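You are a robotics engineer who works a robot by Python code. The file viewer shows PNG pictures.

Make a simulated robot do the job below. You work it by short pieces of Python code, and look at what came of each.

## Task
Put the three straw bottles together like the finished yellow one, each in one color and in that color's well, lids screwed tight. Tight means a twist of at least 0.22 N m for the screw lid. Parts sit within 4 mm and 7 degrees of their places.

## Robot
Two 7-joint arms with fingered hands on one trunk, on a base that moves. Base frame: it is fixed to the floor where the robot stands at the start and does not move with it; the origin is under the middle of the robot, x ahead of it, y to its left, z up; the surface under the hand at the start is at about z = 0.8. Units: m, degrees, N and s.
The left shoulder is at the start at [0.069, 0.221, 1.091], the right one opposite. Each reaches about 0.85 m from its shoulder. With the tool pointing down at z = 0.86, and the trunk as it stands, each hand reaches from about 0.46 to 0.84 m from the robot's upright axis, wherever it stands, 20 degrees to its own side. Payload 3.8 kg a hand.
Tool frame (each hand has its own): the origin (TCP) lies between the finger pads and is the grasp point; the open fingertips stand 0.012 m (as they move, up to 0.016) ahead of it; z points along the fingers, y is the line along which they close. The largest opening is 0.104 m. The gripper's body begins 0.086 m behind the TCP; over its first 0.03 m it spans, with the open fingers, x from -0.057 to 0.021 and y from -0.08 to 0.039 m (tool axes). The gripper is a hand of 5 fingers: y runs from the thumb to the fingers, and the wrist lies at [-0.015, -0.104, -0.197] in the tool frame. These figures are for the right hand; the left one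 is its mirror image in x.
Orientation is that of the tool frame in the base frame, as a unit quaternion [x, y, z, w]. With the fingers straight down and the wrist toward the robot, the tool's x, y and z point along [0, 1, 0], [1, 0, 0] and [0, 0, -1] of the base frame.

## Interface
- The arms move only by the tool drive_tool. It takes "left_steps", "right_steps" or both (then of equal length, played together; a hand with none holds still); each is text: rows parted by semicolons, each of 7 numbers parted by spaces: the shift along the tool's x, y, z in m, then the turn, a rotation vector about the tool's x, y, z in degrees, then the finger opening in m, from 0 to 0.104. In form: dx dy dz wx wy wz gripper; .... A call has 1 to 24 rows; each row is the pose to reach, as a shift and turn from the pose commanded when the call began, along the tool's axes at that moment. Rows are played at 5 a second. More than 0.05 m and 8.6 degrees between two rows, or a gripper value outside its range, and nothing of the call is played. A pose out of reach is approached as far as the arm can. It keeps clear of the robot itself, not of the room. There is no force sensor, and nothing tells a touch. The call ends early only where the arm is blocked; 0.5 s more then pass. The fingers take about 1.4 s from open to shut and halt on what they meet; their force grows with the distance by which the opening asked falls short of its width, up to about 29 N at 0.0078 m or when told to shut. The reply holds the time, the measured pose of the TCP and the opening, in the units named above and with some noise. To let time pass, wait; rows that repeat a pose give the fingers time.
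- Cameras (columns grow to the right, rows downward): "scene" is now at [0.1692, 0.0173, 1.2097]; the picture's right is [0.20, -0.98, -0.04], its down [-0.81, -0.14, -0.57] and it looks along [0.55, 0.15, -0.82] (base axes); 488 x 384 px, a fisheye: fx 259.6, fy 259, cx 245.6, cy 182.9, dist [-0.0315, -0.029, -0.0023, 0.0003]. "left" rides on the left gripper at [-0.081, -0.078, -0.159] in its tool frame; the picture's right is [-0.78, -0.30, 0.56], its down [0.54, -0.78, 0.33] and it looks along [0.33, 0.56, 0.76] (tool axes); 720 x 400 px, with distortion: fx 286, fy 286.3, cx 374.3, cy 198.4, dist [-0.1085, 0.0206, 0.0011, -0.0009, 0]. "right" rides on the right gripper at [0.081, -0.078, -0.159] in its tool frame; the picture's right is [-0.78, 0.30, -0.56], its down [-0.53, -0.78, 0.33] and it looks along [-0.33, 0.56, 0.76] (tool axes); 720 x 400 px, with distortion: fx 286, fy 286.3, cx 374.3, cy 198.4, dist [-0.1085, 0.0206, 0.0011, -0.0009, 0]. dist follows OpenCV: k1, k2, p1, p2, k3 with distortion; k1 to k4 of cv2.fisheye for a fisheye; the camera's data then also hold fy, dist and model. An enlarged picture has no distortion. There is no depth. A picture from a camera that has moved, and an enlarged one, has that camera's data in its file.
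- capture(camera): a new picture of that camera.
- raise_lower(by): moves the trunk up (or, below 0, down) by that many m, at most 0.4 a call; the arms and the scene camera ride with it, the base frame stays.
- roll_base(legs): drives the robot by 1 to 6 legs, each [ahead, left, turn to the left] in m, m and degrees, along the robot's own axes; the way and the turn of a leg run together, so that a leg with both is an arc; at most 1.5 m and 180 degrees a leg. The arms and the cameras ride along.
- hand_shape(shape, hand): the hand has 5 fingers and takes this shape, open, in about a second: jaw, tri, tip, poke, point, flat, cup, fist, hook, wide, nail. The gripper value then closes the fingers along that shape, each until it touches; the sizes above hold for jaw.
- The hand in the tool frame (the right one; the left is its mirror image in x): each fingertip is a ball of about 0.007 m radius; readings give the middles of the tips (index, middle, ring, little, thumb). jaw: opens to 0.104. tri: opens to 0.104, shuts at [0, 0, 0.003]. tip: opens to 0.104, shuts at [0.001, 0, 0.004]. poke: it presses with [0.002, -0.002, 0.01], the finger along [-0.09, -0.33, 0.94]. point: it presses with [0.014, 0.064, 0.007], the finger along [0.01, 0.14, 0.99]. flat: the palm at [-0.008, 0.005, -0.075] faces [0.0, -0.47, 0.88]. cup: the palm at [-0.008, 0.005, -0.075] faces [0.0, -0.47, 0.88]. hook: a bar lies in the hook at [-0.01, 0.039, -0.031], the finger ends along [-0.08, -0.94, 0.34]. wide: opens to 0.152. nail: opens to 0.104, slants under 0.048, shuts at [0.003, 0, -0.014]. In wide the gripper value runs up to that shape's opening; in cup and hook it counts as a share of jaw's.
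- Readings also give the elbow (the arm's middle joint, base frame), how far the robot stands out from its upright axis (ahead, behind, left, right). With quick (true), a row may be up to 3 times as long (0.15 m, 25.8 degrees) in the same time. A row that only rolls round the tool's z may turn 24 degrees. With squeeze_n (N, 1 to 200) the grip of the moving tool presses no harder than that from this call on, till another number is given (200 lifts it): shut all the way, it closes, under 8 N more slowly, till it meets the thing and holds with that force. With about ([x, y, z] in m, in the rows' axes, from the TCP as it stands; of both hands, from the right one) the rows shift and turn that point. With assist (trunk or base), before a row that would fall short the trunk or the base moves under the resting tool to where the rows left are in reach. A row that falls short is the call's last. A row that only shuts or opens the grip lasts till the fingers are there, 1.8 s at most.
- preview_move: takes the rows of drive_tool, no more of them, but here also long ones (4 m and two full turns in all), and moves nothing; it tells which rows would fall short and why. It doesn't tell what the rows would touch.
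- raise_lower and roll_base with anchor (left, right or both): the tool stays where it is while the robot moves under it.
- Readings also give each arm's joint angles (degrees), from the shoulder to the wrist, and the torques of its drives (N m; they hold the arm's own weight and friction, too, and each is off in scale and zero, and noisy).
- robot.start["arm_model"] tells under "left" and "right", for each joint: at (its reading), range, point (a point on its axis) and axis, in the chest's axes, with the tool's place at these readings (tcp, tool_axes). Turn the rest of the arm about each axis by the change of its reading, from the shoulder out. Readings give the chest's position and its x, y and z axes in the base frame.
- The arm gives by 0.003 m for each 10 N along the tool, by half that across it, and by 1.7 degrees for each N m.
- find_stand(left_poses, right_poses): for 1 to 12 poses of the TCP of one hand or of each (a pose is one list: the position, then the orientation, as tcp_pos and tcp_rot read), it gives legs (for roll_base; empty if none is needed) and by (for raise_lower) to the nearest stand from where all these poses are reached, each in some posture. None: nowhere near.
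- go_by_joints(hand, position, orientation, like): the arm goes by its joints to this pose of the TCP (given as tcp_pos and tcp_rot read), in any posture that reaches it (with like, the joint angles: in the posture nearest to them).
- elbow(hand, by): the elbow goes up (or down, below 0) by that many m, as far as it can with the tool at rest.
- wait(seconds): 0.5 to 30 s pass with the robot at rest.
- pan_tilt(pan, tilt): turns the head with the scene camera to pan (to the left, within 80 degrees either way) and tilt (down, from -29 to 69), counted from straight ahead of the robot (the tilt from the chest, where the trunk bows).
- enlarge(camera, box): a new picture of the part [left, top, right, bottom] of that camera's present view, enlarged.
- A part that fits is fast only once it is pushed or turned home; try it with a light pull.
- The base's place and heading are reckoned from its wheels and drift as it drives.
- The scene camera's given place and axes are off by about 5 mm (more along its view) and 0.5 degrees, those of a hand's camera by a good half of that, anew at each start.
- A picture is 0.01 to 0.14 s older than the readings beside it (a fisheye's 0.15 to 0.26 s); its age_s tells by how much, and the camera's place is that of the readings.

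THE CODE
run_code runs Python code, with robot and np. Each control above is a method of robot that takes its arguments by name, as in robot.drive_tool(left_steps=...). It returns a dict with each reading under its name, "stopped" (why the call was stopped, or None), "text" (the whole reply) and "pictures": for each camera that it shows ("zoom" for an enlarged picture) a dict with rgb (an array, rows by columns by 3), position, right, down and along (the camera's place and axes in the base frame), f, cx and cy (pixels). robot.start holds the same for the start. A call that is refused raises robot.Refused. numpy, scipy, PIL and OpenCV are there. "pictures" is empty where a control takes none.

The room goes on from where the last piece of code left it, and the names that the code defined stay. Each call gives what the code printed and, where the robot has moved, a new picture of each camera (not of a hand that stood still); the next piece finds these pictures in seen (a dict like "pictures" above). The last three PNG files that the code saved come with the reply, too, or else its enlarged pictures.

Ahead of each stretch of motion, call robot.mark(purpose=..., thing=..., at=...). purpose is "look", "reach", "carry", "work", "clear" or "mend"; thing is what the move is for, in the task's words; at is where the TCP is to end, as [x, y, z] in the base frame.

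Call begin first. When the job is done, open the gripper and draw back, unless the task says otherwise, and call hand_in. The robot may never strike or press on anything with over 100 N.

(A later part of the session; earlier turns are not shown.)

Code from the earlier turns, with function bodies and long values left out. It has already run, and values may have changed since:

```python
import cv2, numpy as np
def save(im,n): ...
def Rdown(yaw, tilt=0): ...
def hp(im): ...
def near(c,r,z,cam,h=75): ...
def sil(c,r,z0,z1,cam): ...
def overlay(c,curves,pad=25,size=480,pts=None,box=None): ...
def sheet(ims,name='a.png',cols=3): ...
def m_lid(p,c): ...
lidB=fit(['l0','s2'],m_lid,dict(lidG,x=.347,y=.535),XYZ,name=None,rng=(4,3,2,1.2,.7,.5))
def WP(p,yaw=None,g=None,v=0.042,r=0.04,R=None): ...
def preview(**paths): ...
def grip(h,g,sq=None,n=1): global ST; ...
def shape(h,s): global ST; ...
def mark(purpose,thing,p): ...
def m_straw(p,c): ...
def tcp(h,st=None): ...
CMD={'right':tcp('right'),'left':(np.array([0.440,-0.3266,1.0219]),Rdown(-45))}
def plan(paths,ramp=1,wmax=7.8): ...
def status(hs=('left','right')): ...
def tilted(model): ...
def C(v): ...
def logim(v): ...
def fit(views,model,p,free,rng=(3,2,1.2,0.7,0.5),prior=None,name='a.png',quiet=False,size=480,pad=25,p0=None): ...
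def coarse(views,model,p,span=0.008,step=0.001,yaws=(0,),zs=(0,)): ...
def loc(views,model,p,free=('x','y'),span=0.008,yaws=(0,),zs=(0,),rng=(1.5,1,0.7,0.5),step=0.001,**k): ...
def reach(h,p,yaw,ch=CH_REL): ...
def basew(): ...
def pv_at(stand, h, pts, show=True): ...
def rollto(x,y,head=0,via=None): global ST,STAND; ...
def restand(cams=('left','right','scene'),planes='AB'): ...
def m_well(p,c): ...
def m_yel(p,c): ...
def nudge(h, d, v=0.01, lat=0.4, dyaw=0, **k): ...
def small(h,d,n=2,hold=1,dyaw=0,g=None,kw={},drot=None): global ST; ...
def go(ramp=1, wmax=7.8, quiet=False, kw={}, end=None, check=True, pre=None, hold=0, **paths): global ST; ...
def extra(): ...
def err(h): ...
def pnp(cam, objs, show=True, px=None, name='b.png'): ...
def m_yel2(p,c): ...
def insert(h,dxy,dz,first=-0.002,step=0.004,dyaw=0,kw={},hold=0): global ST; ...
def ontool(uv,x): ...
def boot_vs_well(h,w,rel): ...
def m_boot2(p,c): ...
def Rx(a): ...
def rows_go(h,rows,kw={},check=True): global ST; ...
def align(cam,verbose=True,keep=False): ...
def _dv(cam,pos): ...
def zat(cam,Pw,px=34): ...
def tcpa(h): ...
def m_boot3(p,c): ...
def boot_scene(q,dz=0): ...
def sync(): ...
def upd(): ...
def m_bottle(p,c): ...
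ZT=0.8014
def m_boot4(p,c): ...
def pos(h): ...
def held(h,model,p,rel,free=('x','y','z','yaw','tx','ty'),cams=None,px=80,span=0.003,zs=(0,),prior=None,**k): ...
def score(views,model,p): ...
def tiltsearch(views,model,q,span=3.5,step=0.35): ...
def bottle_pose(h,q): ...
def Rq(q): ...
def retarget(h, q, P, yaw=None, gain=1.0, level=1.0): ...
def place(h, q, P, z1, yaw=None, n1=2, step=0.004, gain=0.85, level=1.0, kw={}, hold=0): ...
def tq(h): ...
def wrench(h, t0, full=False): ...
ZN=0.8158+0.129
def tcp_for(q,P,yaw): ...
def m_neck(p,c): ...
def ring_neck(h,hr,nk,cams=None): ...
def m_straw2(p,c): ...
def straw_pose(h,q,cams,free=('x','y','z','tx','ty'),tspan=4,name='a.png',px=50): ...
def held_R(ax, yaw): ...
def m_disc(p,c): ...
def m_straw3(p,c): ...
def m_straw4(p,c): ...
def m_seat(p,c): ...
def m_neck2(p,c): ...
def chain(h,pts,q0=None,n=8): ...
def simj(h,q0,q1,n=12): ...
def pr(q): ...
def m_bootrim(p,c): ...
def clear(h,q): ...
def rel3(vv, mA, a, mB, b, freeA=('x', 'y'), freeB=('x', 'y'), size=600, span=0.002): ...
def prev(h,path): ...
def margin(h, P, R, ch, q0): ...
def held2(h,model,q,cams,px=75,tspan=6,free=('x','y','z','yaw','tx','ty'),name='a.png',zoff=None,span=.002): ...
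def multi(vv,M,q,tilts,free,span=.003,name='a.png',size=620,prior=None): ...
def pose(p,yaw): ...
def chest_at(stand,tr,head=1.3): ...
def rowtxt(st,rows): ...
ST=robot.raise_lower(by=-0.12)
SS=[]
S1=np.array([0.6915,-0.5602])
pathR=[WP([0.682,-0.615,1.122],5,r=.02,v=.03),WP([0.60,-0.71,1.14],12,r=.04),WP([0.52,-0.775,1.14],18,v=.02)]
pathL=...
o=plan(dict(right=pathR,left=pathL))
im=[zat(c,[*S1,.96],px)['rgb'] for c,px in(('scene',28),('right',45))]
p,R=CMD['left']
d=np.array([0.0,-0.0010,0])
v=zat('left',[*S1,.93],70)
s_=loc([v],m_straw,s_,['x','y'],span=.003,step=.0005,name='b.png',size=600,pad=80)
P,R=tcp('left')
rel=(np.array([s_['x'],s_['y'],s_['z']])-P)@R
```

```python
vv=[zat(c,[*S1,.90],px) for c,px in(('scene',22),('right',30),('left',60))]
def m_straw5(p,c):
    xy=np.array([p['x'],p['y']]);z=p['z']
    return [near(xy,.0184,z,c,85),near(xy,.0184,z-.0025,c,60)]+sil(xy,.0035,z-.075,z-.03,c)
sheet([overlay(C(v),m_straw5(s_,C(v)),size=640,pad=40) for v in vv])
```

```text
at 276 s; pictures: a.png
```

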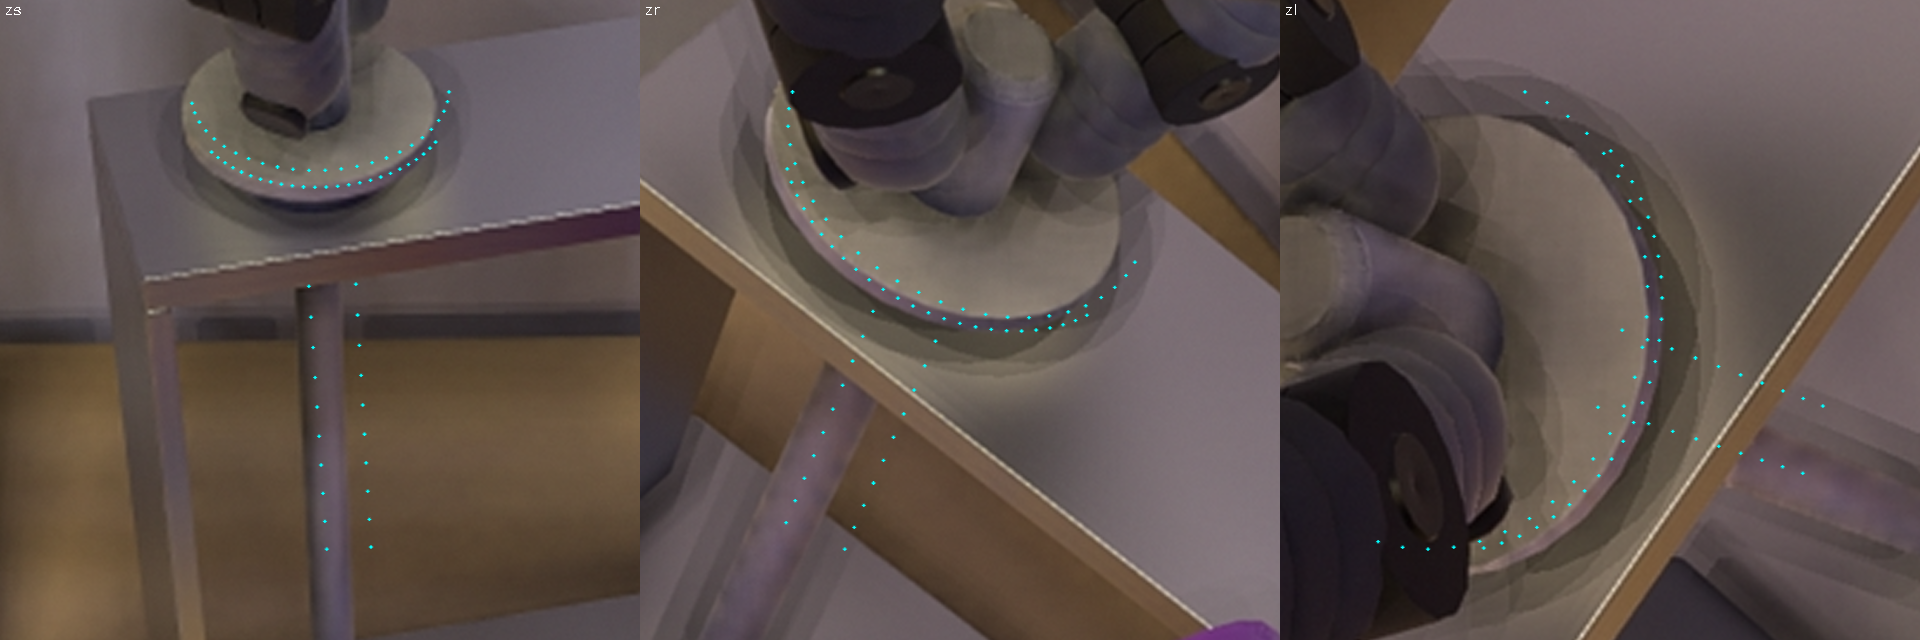

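```python
p,R=CMD['left'];d=np.array([0.0026,-0.0006,0])
mark('carry','straw for the blue bottle',[*S1,1.066])
rows_go('left',[(p+d+[0,0,z],R,0) for z in(.004,.014,.030,.050,.072,.094,.114,.128)])
print(ST['left_fingertips'])
im=[zat(c,[*S1,.98],px)['rgb'] for c,px in(('scene',34),('left',70),('right',50))]
save(np.hstack([cv2.resize(I,(int(I.shape[1]*420/I.shape[0]),420)) for I in im]),'a.png')
```

```text
NOTE ['left turn: [30.0, -50.0]']
t 278.3 read [ 0.696  -0.5623  1.0679]
left p [ 0.6953 -0.5629  1.0673] yaw -13.91 tilt [0.06 0.16] err mm [ 1.2 -1.1  1.5] deg [0.06 0.16 0.09] w 0.0072 
   q [86.9, 3.5, -45.5, 47.7, 39.4, -78.3, 17.5] elb [ 0.325 -0.372  1.153] tq [26.12, -0.33, 3.92, 4.81, -0.28, 0.66, -0.04]
[[-0.002, 0.0082, 0.0039], [0.0089, -0.0029, -0.059], [0.0253, -0.0047, -0.0646], [0.0371, -0.0048, -0.0711], [-0.0016, -0.0137, 0.0034]]
at 278 s; pictures: scene, left, a.png
```

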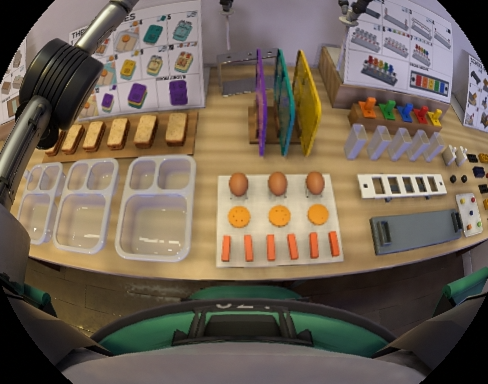

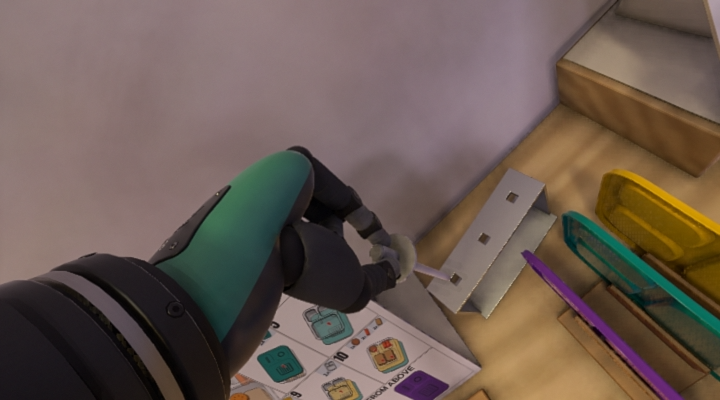

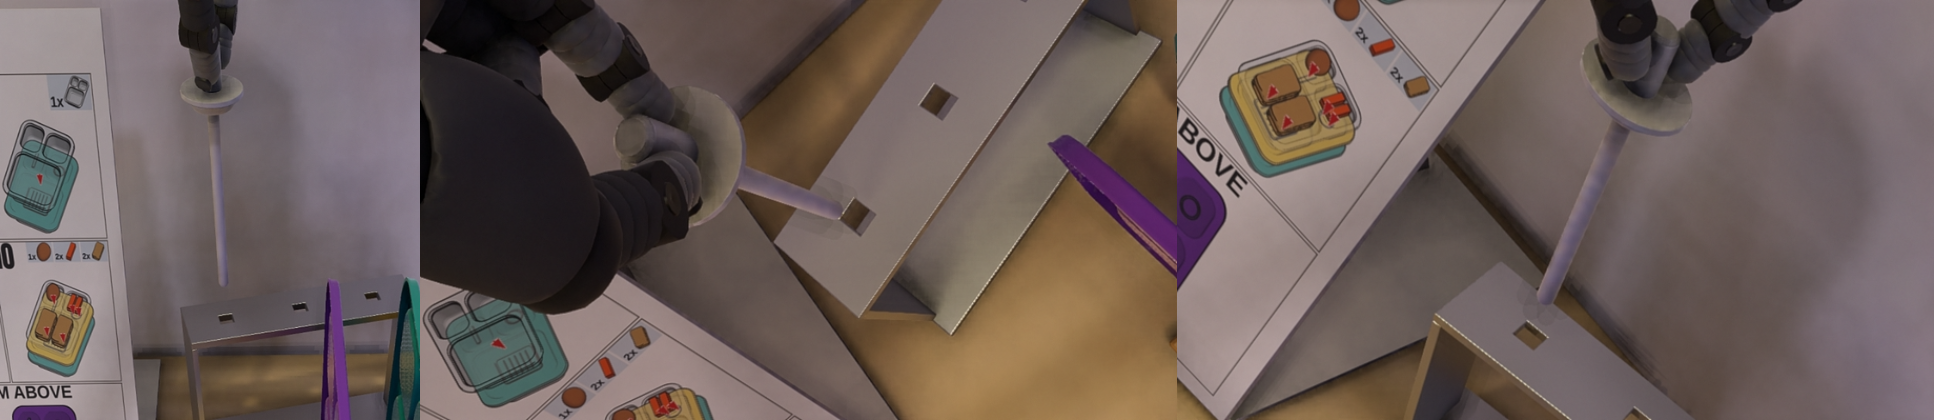

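```python
mark('carry','straws to the green and blue bottles',[0.2435,0.241,0.963])
go(left=[WP([0.675,-0.556,1.095],-15,r=.02,v=.03),WP([0.58,-0.50,1.13],-18,r=.04),WP([0.50,-0.44,1.13],-20)],right=[WP([0.49,-0.765,1.13],18)])
ST=robot.raise_lower(by=0.12);extra();print(ST['clock'],ST['stopped'],ST['chest position'],ST['trunk travel left (down, up)']);sync()
rollto(-0.115,0.326)
vs=restand();status();print(ST['left_fingertips'],ST['right_fingertips'])
```

```text
NOTE ['left turn: [120.0, -150.0]', 'right turn: [150.0, -130.0]']
t 280.4 8 rows
left p [ 0.4994 -0.4427  1.1301] yaw -19.78 tilt [-0.08 -0.3 ] err mm [-0.6 -2.7  0.1] deg [-0.08 -0.3   0.22] w 0.0073 
   q [71.0, 38.3, -32.1, 110.8, 58.9, -103.2, 28.1] elb [ 0.265 -0.205  1.098] tq [19.85, 1.11, 5.64, 1.51, -0.17, 0.67, -0.12]
right p [ 0.4903 -0.7652  1.1303] yaw 17.93 tilt [ 0.1  -0.13] err mm [ 0.3 -0.2  0.3] deg [ 0.1  -0.13 -0.07] w 0.0082 
   q [91.1, 55.8, -58.1, 112.2, 76.0, -86.2, 34.2] elb [ 0.212 -1.04   1.179] tq [15.65, 0.71, 5.45, -1.84, -0.36, 0.46, 0.13]
282.4 None [-0.0284, -0.5973, 1.3039] [-0.375, 0.082]
288.3 None [-0.1236, 0.3462, 0.5]
l28 [84, 2]
r29 [83, 26]
s30 [84, 75]
left t mm [-1.37 -0.43 -1.91] r deg [-0.24   0.296 -0.116]
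right t mm [ 0.2  -0.78  1.43] r deg [ 0.27  -0.023  0.113]
scene t mm [ 2.81 -0.74  5.19] r deg [0.167 0.109 0.248]
stands {1: [0.64, 7.51, -0.08], 2: [-1.19, -5.12, -0.25], 3: [-1.78, -4.93, -0.13], 4: [0.11, -6.49, -0.17], 5: [-3.54, 9.41, -0.17], 6: [-5.12, 8.07, -0.08], 7: [-3.92, 1.1, -0.22]} tips [-0.2 -0.4  0.  -0.1  0.1 -0.   0.1 -0.1  0.  -0.   0.1 -0. ]
l28 86 med mrad 0.10 [-0.    0.32  0.1 ] [-0.024 -0.001  0.033]
r29 109 med mrad 0.11 [-0.39  0.07 -0.06] [-0.018 -0.035  0.015]
s30 159 med mrad 0.10 [ 0.46 -0.11  0.56] [-0.012 -0.032  0.016]
obj outliers [('bootB', 's12', np.float64(0.6)), ('straw0', 's12', np.float64(0.5)), ('straw1', 's12', np.float64(0.5))]
base (array([-0.1262,  0.3478]), np.float64(0.2792858884755306))
left p [0.3796 0.5108 1.2498] yaw -18.46 tilt [-0.26 -0.22] err mm [-1.1  0.6 -0.1] deg [0. 0. 0.] w 0.0072 
   q [65.0, 34.2, -30.5, 105.2, 54.6, -102.9, 23.3] elb [0.12  0.723 1.214] tq [19.58, 1.4, 5.53, 1.83, -0.17, 0.82, -0.11]
right p [0.3767 0.1849 1.2494] yaw 19.29 tilt [ 0.01 -0.24] err mm [-0.1  0.3 -0.9] deg [0. 0. 0.] w 0.0091 
   q [72.4, 45.8, -41.9, 106.9, 65.6, -94.3, 28.1] elb [ 0.108 -0.066  1.254] tq [16.48, 2.4, 4.84, -0.24, -0.27, 0.47, 0.13]
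[[-0.0008, 0.0087, 0.0044], [0.0077, -0.0036, -0.0541], [0.0248, -0.0062, -0.0608], [0.0364, -0.0074, -0.0665], [-0.0007, -0.0145, 0.0023]] [[0.0014, 0.0111, 0.0035], [-0.0086, -0.0025, -0.0538], [-0.0249, -0.0062, -0.0603], [-0.0363, -0.0066, -0.0667], [0.0004, -0.0115, 0.0029]]
at 288 s; pictures: scene, right, left, 2820_zoom.png, 2821_zoom.png, 2822_zoom.png
```

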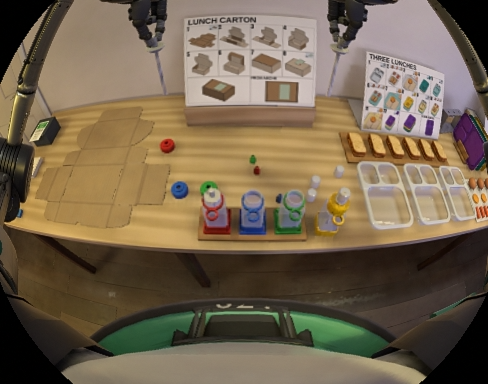

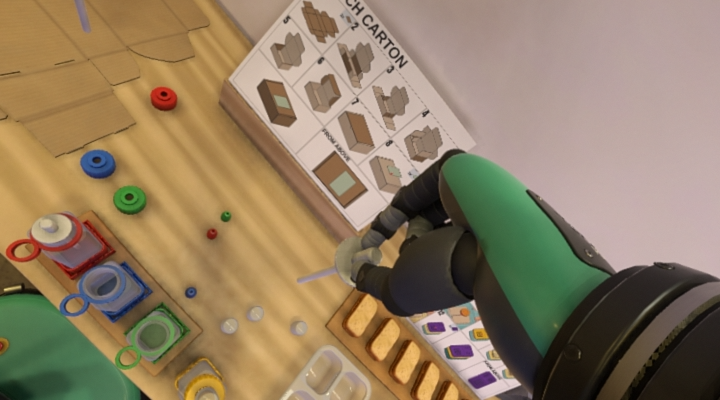

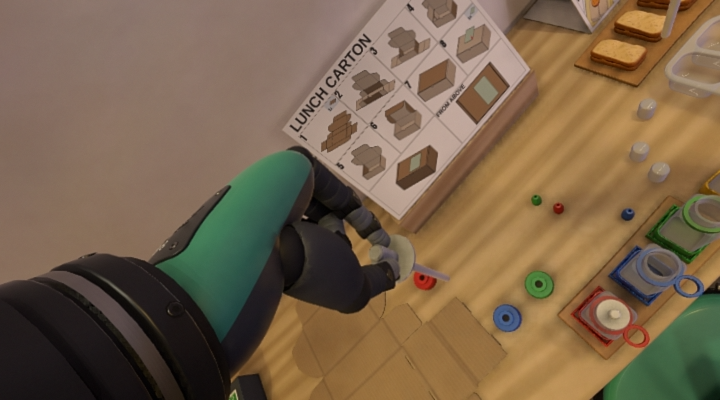

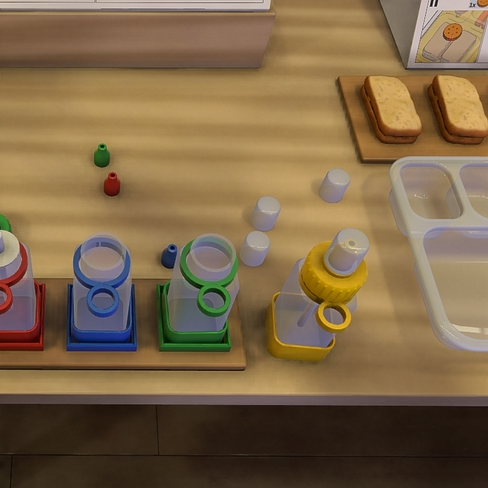

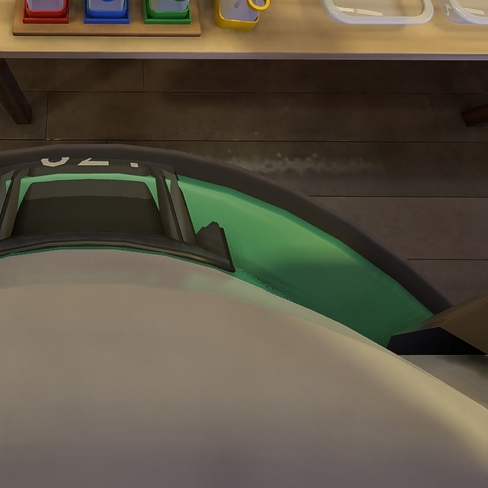

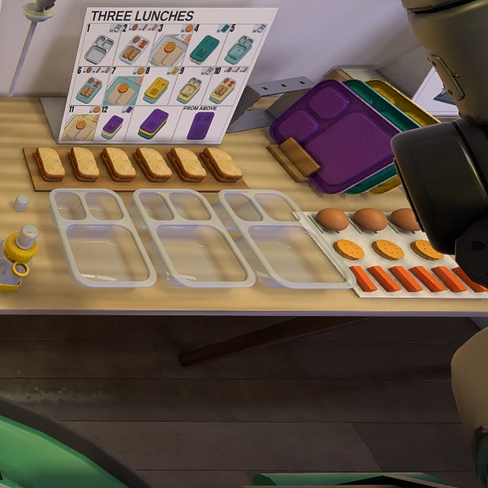

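```python
for c in ('right','left','scene'):align(c)
def straw_in_hand(h,rel,cams,ax=None,tsp=6,name='a.png'):
    P,R=tcpa(h);o=P+R@np.array(rel);a=R@ax if ax is not None else np.array([0,0,1.])
    q=dict(x=o[0],y=o[1],z=o[2],L=0.1152,tx=-np.degrees(a[1]),ty=np.degrees(a[0]))
    m=o-[0,0,.055];vv=[zat(c,m,(55 if c==h else 60) if c!='scene' else 40) for c in cams];M=tilted(m_straw2);md=tilted(lambda p,c:m_straw2(p,c)[:2])
    q=coarse(vv[:1],md,q,span=.003,step=.0005);q=tiltsearch(vv,M,q,tsp,.4)
    q=fit(vv,M,q,['x','y','z','tx','ty'],rng=(1.5,1,.7,.5),size=480,prior=dict(z=.0005),name=name)
    q['rel']=R.T@(np.array([q['x'],q['y'],q['z']])-P);q['ax']=R.T@Rq(q)[:,2];print(h,'rel',q['rel'],'axis',q['ax'],'tip',np.array([q['x'],q['y'],q['z']])-Rq(q)[:,2]*.1152);return q
sr=straw_in_hand('right',[0.0005,-0.0005,0.0179],('right','scene'),name=None)
sl=straw_in_hand('left',[-0.001,-0.003,0.0161],('left','scene'),name=None)
sheet(sr['_ims']+sl['_ims'],cols=4)
NK={};ims=[]
for k,nk_ in (('G',(0.243,0.2405)),('B',(0.2436,0.3315))):
    vv=[zat(c,[*nk_,ZN-.005],px) for c,px in(('right',26),('left',26),('scene',20))]
    n_=loc(vv,m_neck,dict(x=nk_[0],y=nk_[1],z=ZN),['x','y'],span=.003,step=.0005,name=None,size=320);NK[k]=np.array([n_['x'],n_['y']]);ims+=n_['_ims']
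sheet(ims,'b.png',cols=6)
```

```text
align right mm [ 0.76 -0.39 -0.7 ] deg [-0.086 -0.159  0.029] nA 83 {'spG': 0.1, 'spR': 0.1, 'spB': 0.2, 'lidG': 0.2, 'lidB': 0.1, 'lidR': 0.2, 'yel2': 0.9, 'cap0': 0.2, 'cap1': 0.2, 'cap2': 0.0}
align left mm [-0.44 -0.23 -0.39] deg [-0.094  0.056  0.007] nA 84 {'spG': 0.3, 'spR': 0.1, 'spB': 0.2, 'lidG': 0.3, 'lidB': 0.2, 'lidR': 0.7, 'cap0': 0.3, 'cap1': 0.0, 'cap2': 0.1}
align scene mm [ 0.72 -1.33  0.48] deg [-0.067 -0.037 -0.039] nA 81 {'spG': 0.3, 'spR': 0.3, 'spB': 0.3, 'lidG': 0.4, 'lidB': 0.2, 'lidR': 0.6, 'yel2': 0.4, 'cap0': 0.5, 'cap1': 0.1, 'cap2': 0.1}
{'x': 0.3768, 'y': 0.1829, 'z': 1.2323, 'tx': 0.5202, 'ty': 0.7519} n 190 med mm 0.12
right rel [-0.0021 -0.0004  0.0178] axis [-0.0121  0.011  -0.9999] tip [0.3753 0.1839 1.1171]
{'x': 0.3772, 'y': 0.5124, 'z': 1.2341, 'tx': 0.4493, 'ty': 0.2504} n 148 med mm 0.05
left rel [ 0.0007 -0.0025  0.0162] axis [-0.0093  0.0098 -0.9999] tip [0.3767 0.5133 1.1189]
{'x': 0.2426, 'y': 0.24} n 294 med mm 0.12
{'x': 0.2435, 'y': 0.3312} n 315 med mm 0.12
at 288 s; pictures: a.png, b.png
```

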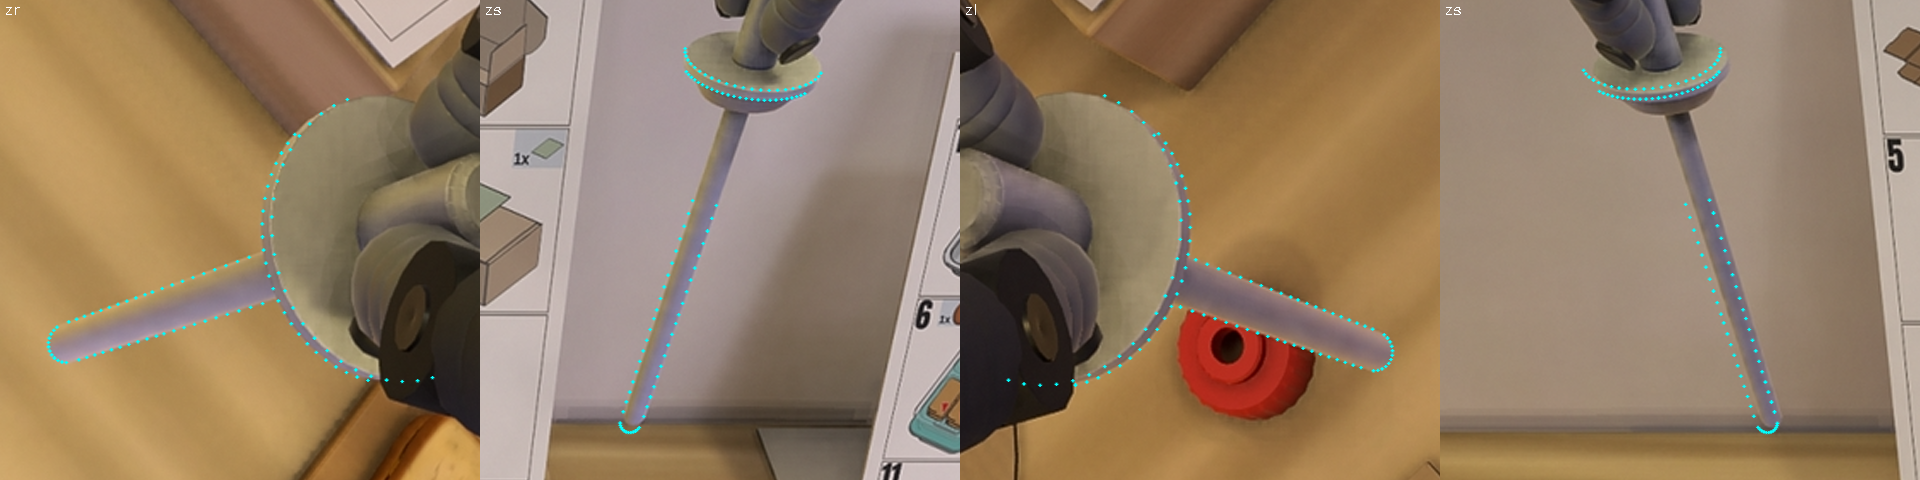

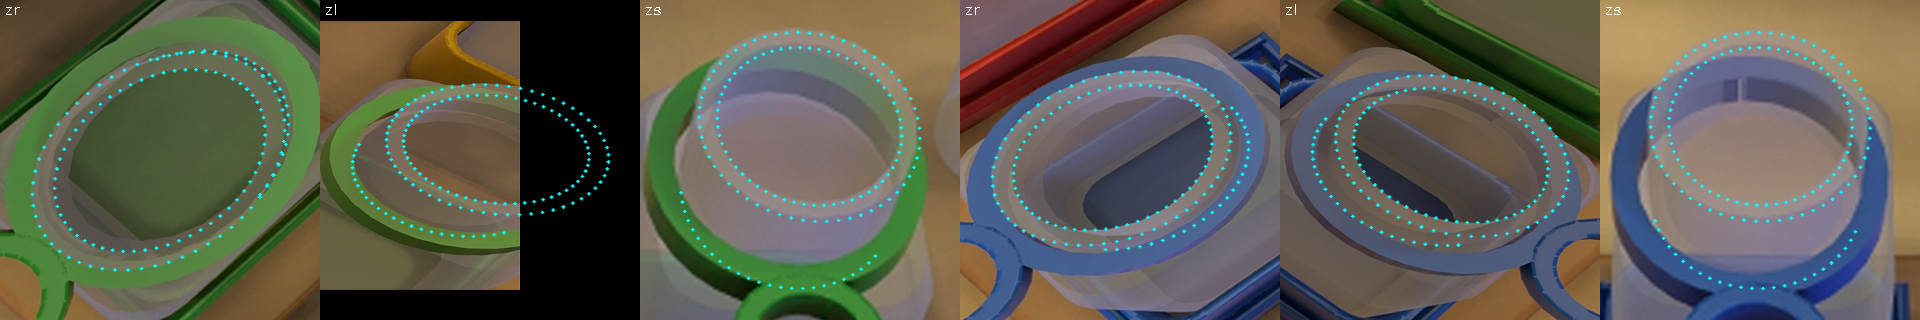

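```python
def straw_down(h,s,nk,yaw,via,other={}):
    Rh=Rdown(yaw);tp=np.array([*nk,ZN+.0025])-Rh@s['rel']
    go(**{h:via+[WP(tp+[0,0,.165],yaw,r=.025),WP(tp+[0,0,.125],yaw,v=.018,r=.005),WP(tp+[0,0,.035],yaw,v=.03,r=.005),WP(tp+[0,0,.0135],yaw,v=.014)]},**other,hold=1)
def straw_vs_neck(h,s,nk,cams):
    for c in cams:align(c,False)
    P,R=tcpa(h);o=P+R@s['rel'];a=R@s['ax'];q=dict(x=o[0],y=o[1],z=o[2],L=.1152,tx=-np.degrees(a[1]),ty=np.degrees(a[0]));print(np.round(o,4),q['tx'],q['ty'])
    vv=[zat(c,[*nk,ZN+.005],60 if c==h else (22 if c=='scene' else 34)) for c in cams]
    def mn(p,c):
        xy=np.array([p['x'],p['y']]);return [near(xy,.0188,p['z'],c,95),near(xy,.0157,p['z'],c,70)]
    def md(p,c):
        xy=np.array([p['x'],p['y']]);z=p['z'];return [near(xy,.0183,z,c,100),near(xy,.0183,z-.0025,c,60)]
    return rel3(vv,tilted(md),q,mn,dict(x=nk[0],y=nk[1],z=ZN),size=min(640,1900//len(cams)))
mark('carry','straw into the green bottle',[*NK['G'],0.965])
straw_down('right',sr,NK['G'],45,[])
d=straw_vs_neck('right',sr,NK['G'],('right','scene'))
```

```text
NOTE ['right turn: [80.0, -200.0]']
t 291.1 13 rows
right p [0.2426 0.2392 0.977 ] yaw 44.96 tilt [0.18 0.37] err mm [ 1.2 -2.6 -1.7] deg [ 0.18  0.37 -0.04] w 0.0061 
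   q [30.4, 60.3, -50.6, 130.0, 49.8, -58.1, 16.6] elb [-0.01  -0.113  1.168] tq [11.47, 5.56, 5.13, 3.13, -0.13, 0.58, 0.2]
[0.2436 0.2384 0.9606] 0.18865035185203619 1.4603146662213442
zr A 0.2435 0.2383 B 0.2436 0.2402 A-B [-0.1 -1.9] slope [ 0.63 -0.02]
zs A 0.2430 0.2387 B 0.2434 0.2402 A-B [-0.4 -1.6] slope [ 0.62 -0.23]
A-B mm [-0.  -1.8] dz 15.4 res [-0.2  0.1  0.2 -0.1]
at 291 s; pictures: scene, right, a.png
```

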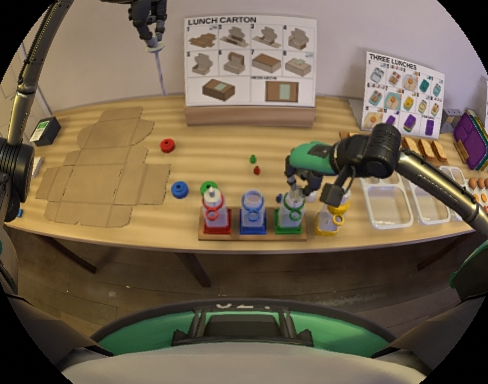

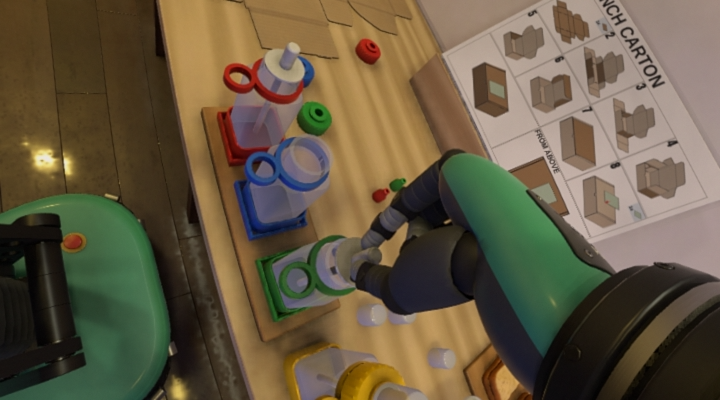

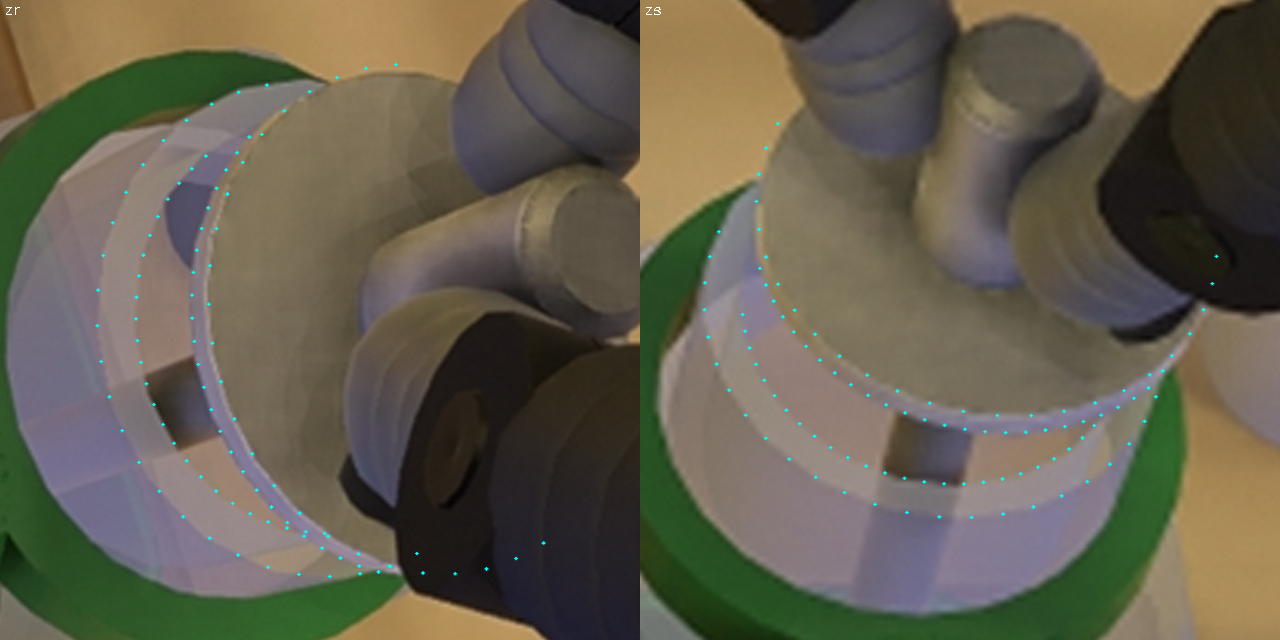

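```python
insert('right',(0.0001,0.0014),-0.0122,first=-0.003,step=0.005)
p,R=CMD['right']
mark('clear','straw in the green bottle',p+[0,0,.05])
rows_go('right',[(p,R,0.034),(p+[0,0,.010],R,0.034),(p+[0,0,.03],R,0.034)],kw=dict(squeeze_n=200))
for c in ('right','scene'):align(c,False)
vv=[zat(c,[*NK['G'],ZN+.003],px) for c,px in(('right',60),('scene',22))]
sG=loc(vv,tilted(m_seat),dict(x=NK['G'][0],y=NK['G'][1],z=ZN+.003,tx=0,ty=0,rd=.0182),['x','y','z','tx','ty'],span=.003,step=.0005,size=620,pad=50,prior=dict(z=.001))
n2=loc(vv,m_neck2,dict(x=NK['G'][0]+.0005,y=NK['G'][1],z=ZN+.0005),['x','y'],span=.002,step=.0005,name=None,rng=(.8,.5))
```

```text
NOTE ['right turn: [80.0, -200.0]']
t 292.1 read [0.2435 0.24   0.9669]
right p [0.2435 0.2403 0.9676] yaw 45.07 tilt [0.16 0.25] err mm [ 2.1 -2.8  1.2] deg [0.16 0.25 0.07] w 0.0096 
   q [29.5, 59.6, -51.5, 128.8, 48.3, -56.9, 16.4] elb [-0.011 -0.111  1.164] tq [10.64, 4.99, 5.0, 2.87, -0.18, 0.55, 0.18]
  NOTE ['right turn: [70.0, -200.0]']
t 294.1 read [0.2437 0.2424 0.9962]
right p [0.2432 0.2415 0.9955] yaw 44.96 tilt [-0.01  0.29] err mm [ 1.8 -1.6 -0.9] deg [-0.01  0.29 -0.04] w 0.0348 
   q [33.3, 60.6, -50.8, 131.2, 51.7, -60.0, 17.7] elb [-0.006 -0.115  1.175] tq [11.71, 4.43, 4.37, 1.87, -0.01, 0.47, 0.21]
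{'x': 0.2439, 'y': 0.2398, 'z': 0.948, 'tx': 0.3302, 'ty': 0.9884} n 179 med mm 0.09
{'x': 0.2434, 'y': 0.2402} n 90 med mm 0.08
at 294 s; pictures: scene, right, a.png
```

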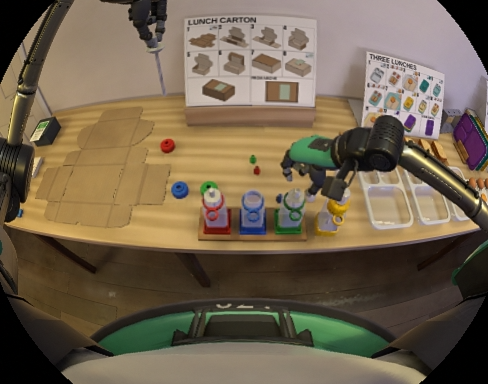

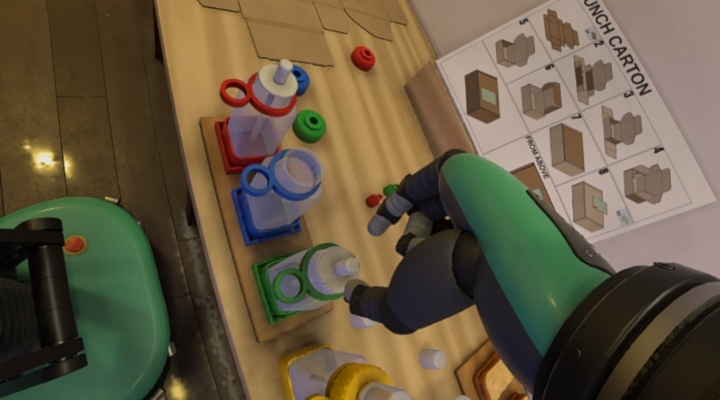

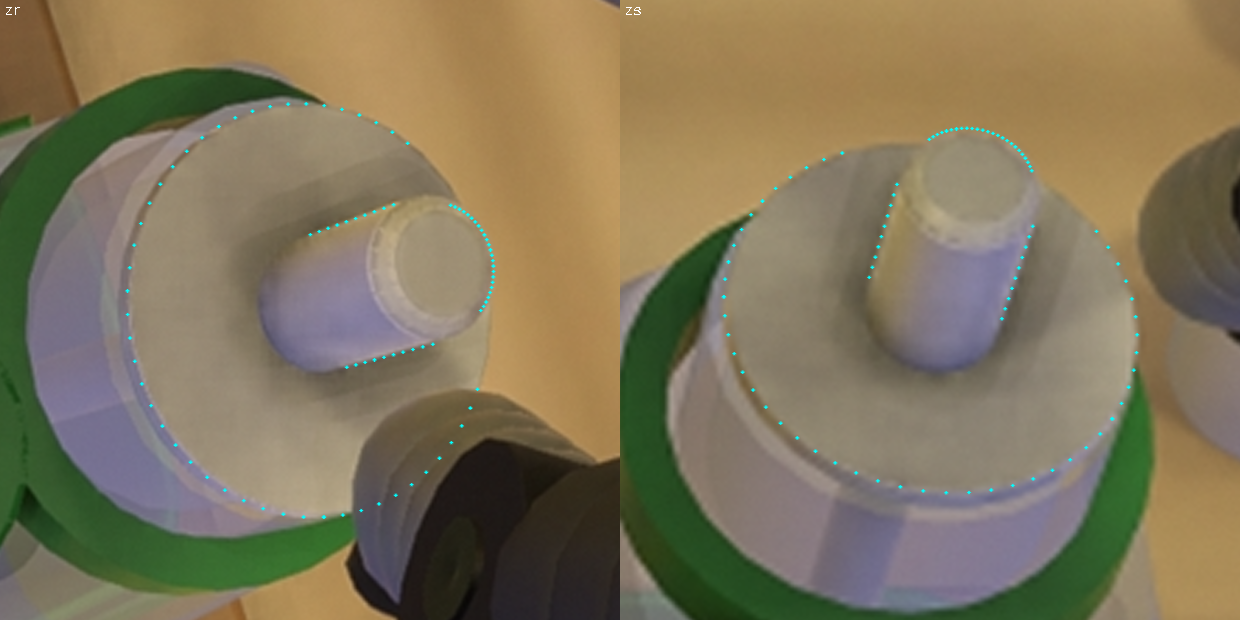

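```python
mark('carry','straw into the blue bottle',[*NK['B'],0.964])
straw_down('left',sl,NK['B'],-45,[],other=dict(right=[WP([0.26,0.21,1.04],45,r=.03),WP([0.31,0.09,1.05],45,r=0),WP([0.31,0.089,1.05],45,v=.0002)]))
d=straw_vs_neck('left',sl,NK['B'],('left','right','scene'))
```

```text
NOTE ['left turn: [200.0, -70.0]', 'right turn: [160.0, -170.0]']
t 297.4 15 rows
left p [0.2436 0.3272 0.9782] yaw -45.12 tilt [0.16 0.08] err mm [-1.1 -1.7  1.3] deg [ 0.16  0.08 -0.12] w 0.006 
   q [34.6, 30.9, -57.6, 120.9, 32.8, -74.0, 22.7] elb [0.045 0.7   1.092] tq [15.28, -1.02, 5.37, 5.45, -0.19, 0.72, -0.05]
right p [0.3096 0.0855 1.0511] yaw 45.00 tilt [0.09 0.39] err mm [-0.4 -3.5  1.1] deg [ 0.09  0.39 -0.  ] w 0.0348 
   q [35.0, 77.8, -38.9, 115.4, 88.1, -54.5, -14.7] elb [-0.046 -0.153  1.25 ] tq [12.04, 8.09, 6.32, 0.05, 0.27, 0.5, 0.15]
[0.244  0.331  0.9637] 0.9545577887604764 0.12366921698222862
zl A 0.2438 0.3309 B 0.2442 0.3313 A-B [-0.3 -0.3] slope [0.62 0.03]
zr A 0.2447 0.3303 B 0.2444 0.3323 A-B [ 0.3 -2. ] slope [0.18 0.98]
zs A 0.2429 0.3310 B 0.2441 0.3314 A-B [-1.2 -0.5] slope [ 0.62 -0.03]
A-B mm [ 0.4 -0.4] dz 17.2 res [-0.3 -0.1 -0.2 -0.   0.5  0.1]
at 297 s; pictures: scene, right, left, a.png
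```

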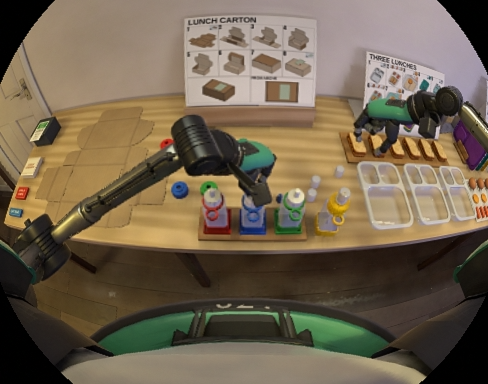

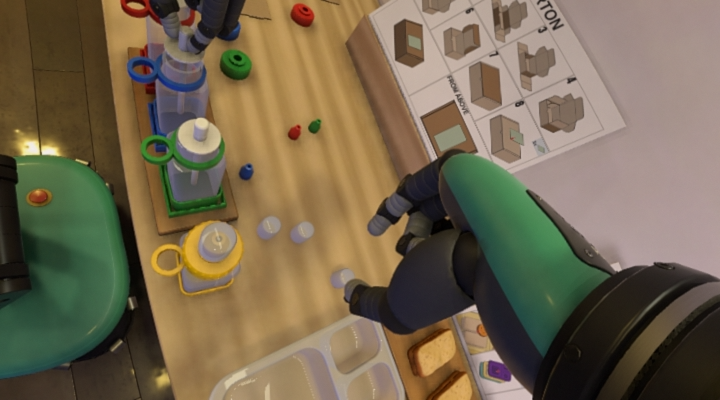

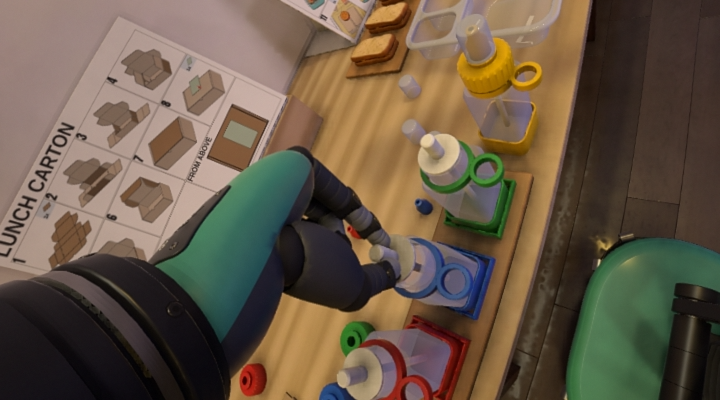

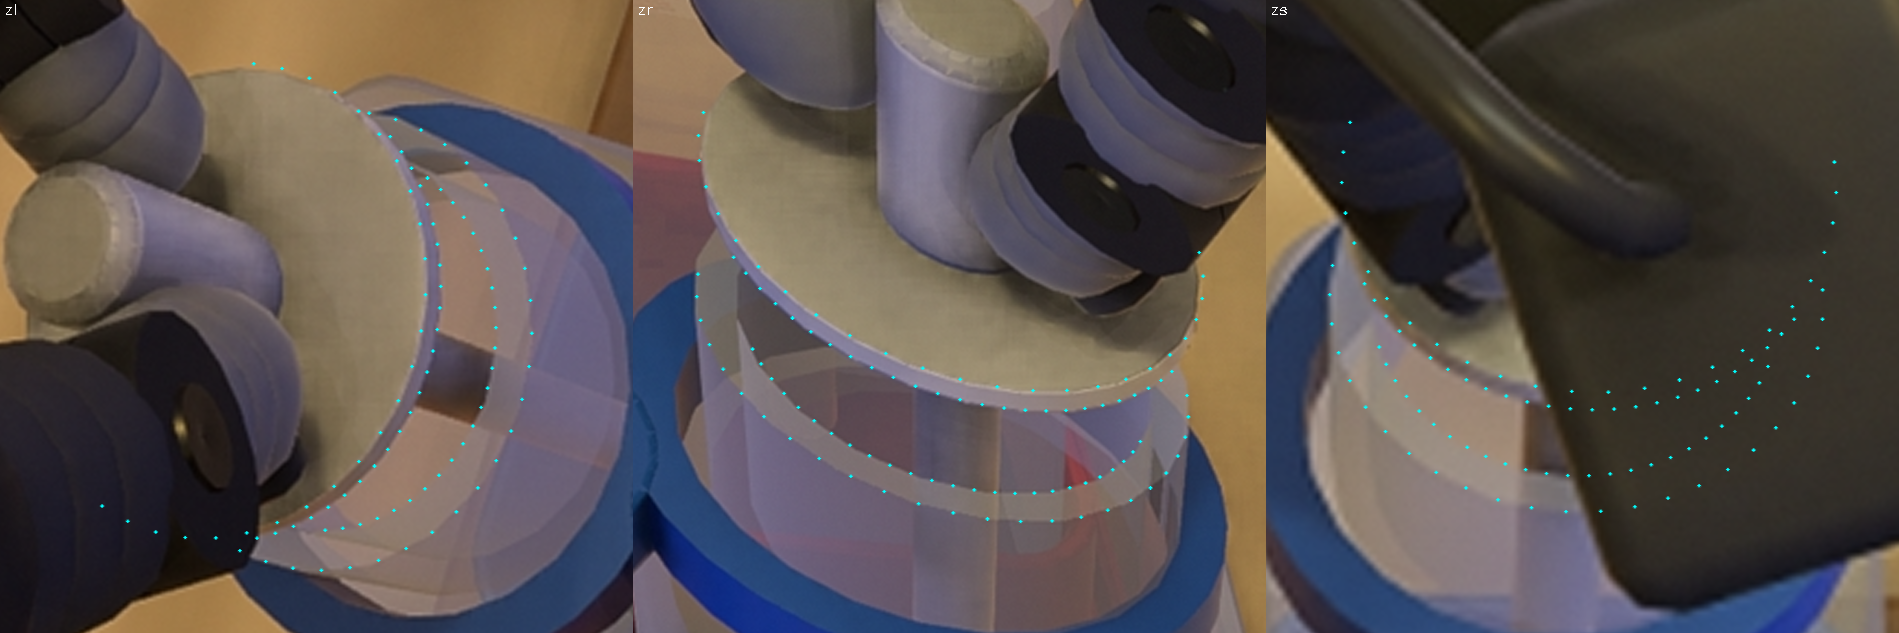

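```python
insert('left',(-0.0002,0.0003),-0.0138,first=-0.004,step=0.005)
p,R=CMD['left']
mark('clear','straw in the blue bottle',p+[0,0,.05])
rows_go('left',[(p,R,0.034),(p+[0,0,.010],R,0.034),(p+[0,0,.03],R,0.034),(p+[0.005,0.005,.05],R,0.034)],kw=dict(squeeze_n=200))
for c in ('left','right'):align(c,False)
vv=[zat(c,[*NK['B'],ZN+.003],px) for c,px in(('left',50),('right',30))]
sB=loc(vv,tilted(m_seat),dict(x=NK['B'][0],y=NK['B'][1],z=ZN+.003,tx=0,ty=0,rd=.0182),['x','y','z','tx','ty'],span=.003,step=.0005,size=620,pad=50,prior=dict(z=.001))
n2=loc(vv,m_neck2,dict(x=NK['B'][0]+.0005,y=NK['B'][1],z=ZN+.0005),['x','y'],span=.002,step=.0005,name=None,rng=(.8,.5))
```

```text
NOTE ['left turn: [200.0, -90.0]']
t 298.5 read [0.2454 0.3268 0.9643]
left p [0.2457 0.3275 0.9645] yaw -45.06 tilt [ 0.22 -0.09] err mm [ 1.2 -1.7  1.3] deg [ 0.22 -0.09 -0.06] w 0.0062 
   q [33.4, 30.9, -58.4, 119.6, 31.4, -71.9, 22.4] elb [0.039 0.695 1.09 ] tq [12.54, -0.06, 4.55, 4.79, -0.26, 0.62, -0.16]
  NOTE ['left turn: [200.0, -60.0]']
t 300.8 read [0.2505 0.3319 1.0116]
left p [0.25   0.3322 1.0121] yaw -45.11 tilt [ 0.1  -0.03] err mm [ 0.4 -1.9 -1.1] deg [ 0.1  -0.03 -0.11] w 0.0349 
   q [37.5, 30.5, -54.8, 122.9, 36.6, -78.4, 22.7] elb [0.056 0.699 1.101] tq [14.97, -0.95, 5.2, 4.44, -0.18, 0.72, -0.14]
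{'x': 0.2446, 'y': 0.3304, 'z': 0.9482, 'tx': -0.3561, 'ty': 0.7254} n 187 med mm 0.09
{'x': 0.245, 'y': 0.3317} n 89 med mm 0.15
at 301 s; pictures: scene, left, a.png
```

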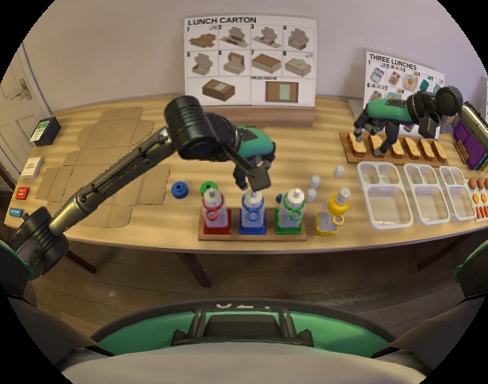

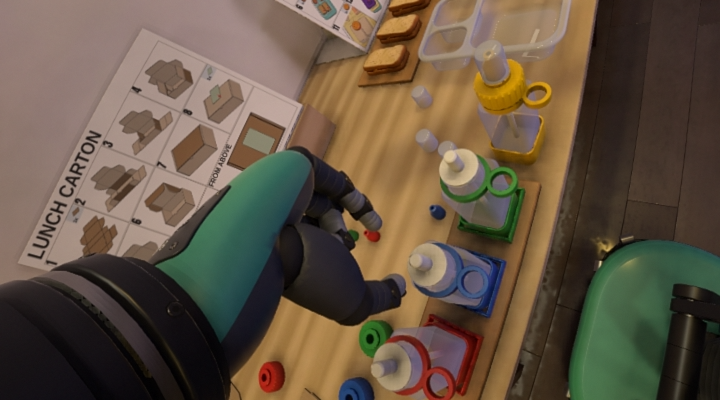

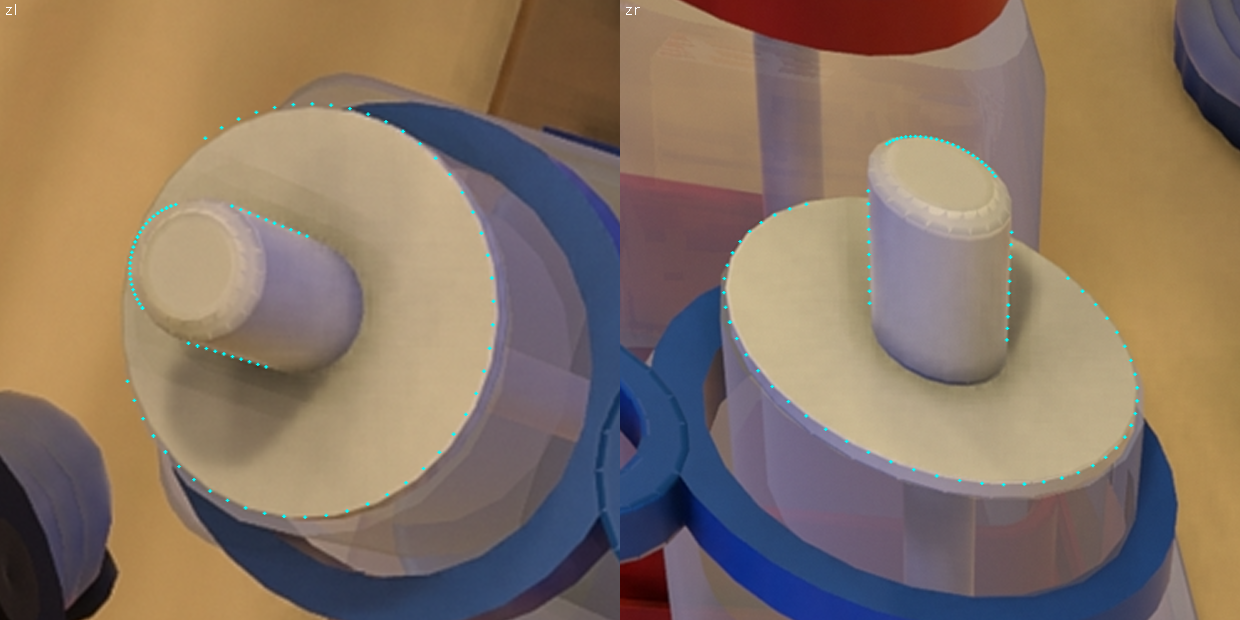

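```python
lb=np.array([lidB['x'],lidB['y']])
mark('reach','blue lid',[*lb,ZT+.016])
shape('left','tri')
go(left=[WP([0.31,0.45,1.02],-45,g=0.075,r=.05),WP([*lb,0.95],-45,g=0.064,r=.05),WP([*lb,0.855],-45,g=0.064,v=.03)],hold=1)
align('left');align('scene')
v=zat('left',[*lb,.815],55)
l_=loc([v],m_lid,lidB,['x','y'],span=.003,step=.0005,size=600)
P,R=tcpa('left');print(P,(np.array([l_['x'],l_['y'],l_['z']])-P)@R, np.array([l_['x'],l_['y']])-P[:2]);print(ST['left_fingertips'])
```

```text
tri 0.1003 [[-0.0078, 0.0558, 0.0039], [0.0085, 0.0531, 0.0041], [0.0247, -0.0077, -0.0551], [0.0363, -0.0076, -0.0614], [0.0001, -0.0582, 0.0012]]
  NOTE ['left turn: [150.0, -220.0]']
t 304.2 11 rows
left p [0.3439 0.5346 0.8559] yaw -45.08 tilt [ 0.24 -0.02] err mm [ 0.9 -1.1  0.9] deg [ 0.24 -0.02 -0.08] w 0.0639 
   q [26.3, 46.9, -45.6, 93.4, 61.5, -46.4, -18.2] elb [-0.006  0.768  1.117] tq [15.57, 5.63, 6.06, 4.65, 0.04, 0.75, -0.01]
align left mm [ 0.08 -0.63 -2.03] deg [ 0.048  0.173 -0.208] nA 32 {'spG': 0.5, 'spR': 0.3, 'lidG': 0.1, 'lidB': 0.3, 'lidR': 4.3}
align scene mm [-0.17 -0.88  0.45] deg [-0.06  -0.079 -0.098] nA 81 {'spG': 0.3, 'spR': 0.2, 'spB': 0.2, 'lidG': 0.4, 'lidB': 0.1, 'lidR': 0.7, 'yel2': 0.4, 'cap0': 0.6, 'cap1': 0.2, 'cap2': 0.0}
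{'x': 0.3429, 'y': 0.5355} n 165 med mm 0.11
[0.3422 0.5339 0.8573] [ 0.0017 -0.0005  0.0554] [0.0007 0.0016]
[[-0.0083, 0.0385, 0.0041], [0.0087, 0.0387, 0.0039], [0.0247, -0.0077, -0.0551], [0.0363, -0.0076, -0.0614], [-0.0004, -0.0393, 0.0035]]
at 304 s; pictures: scene, left, a.png
```

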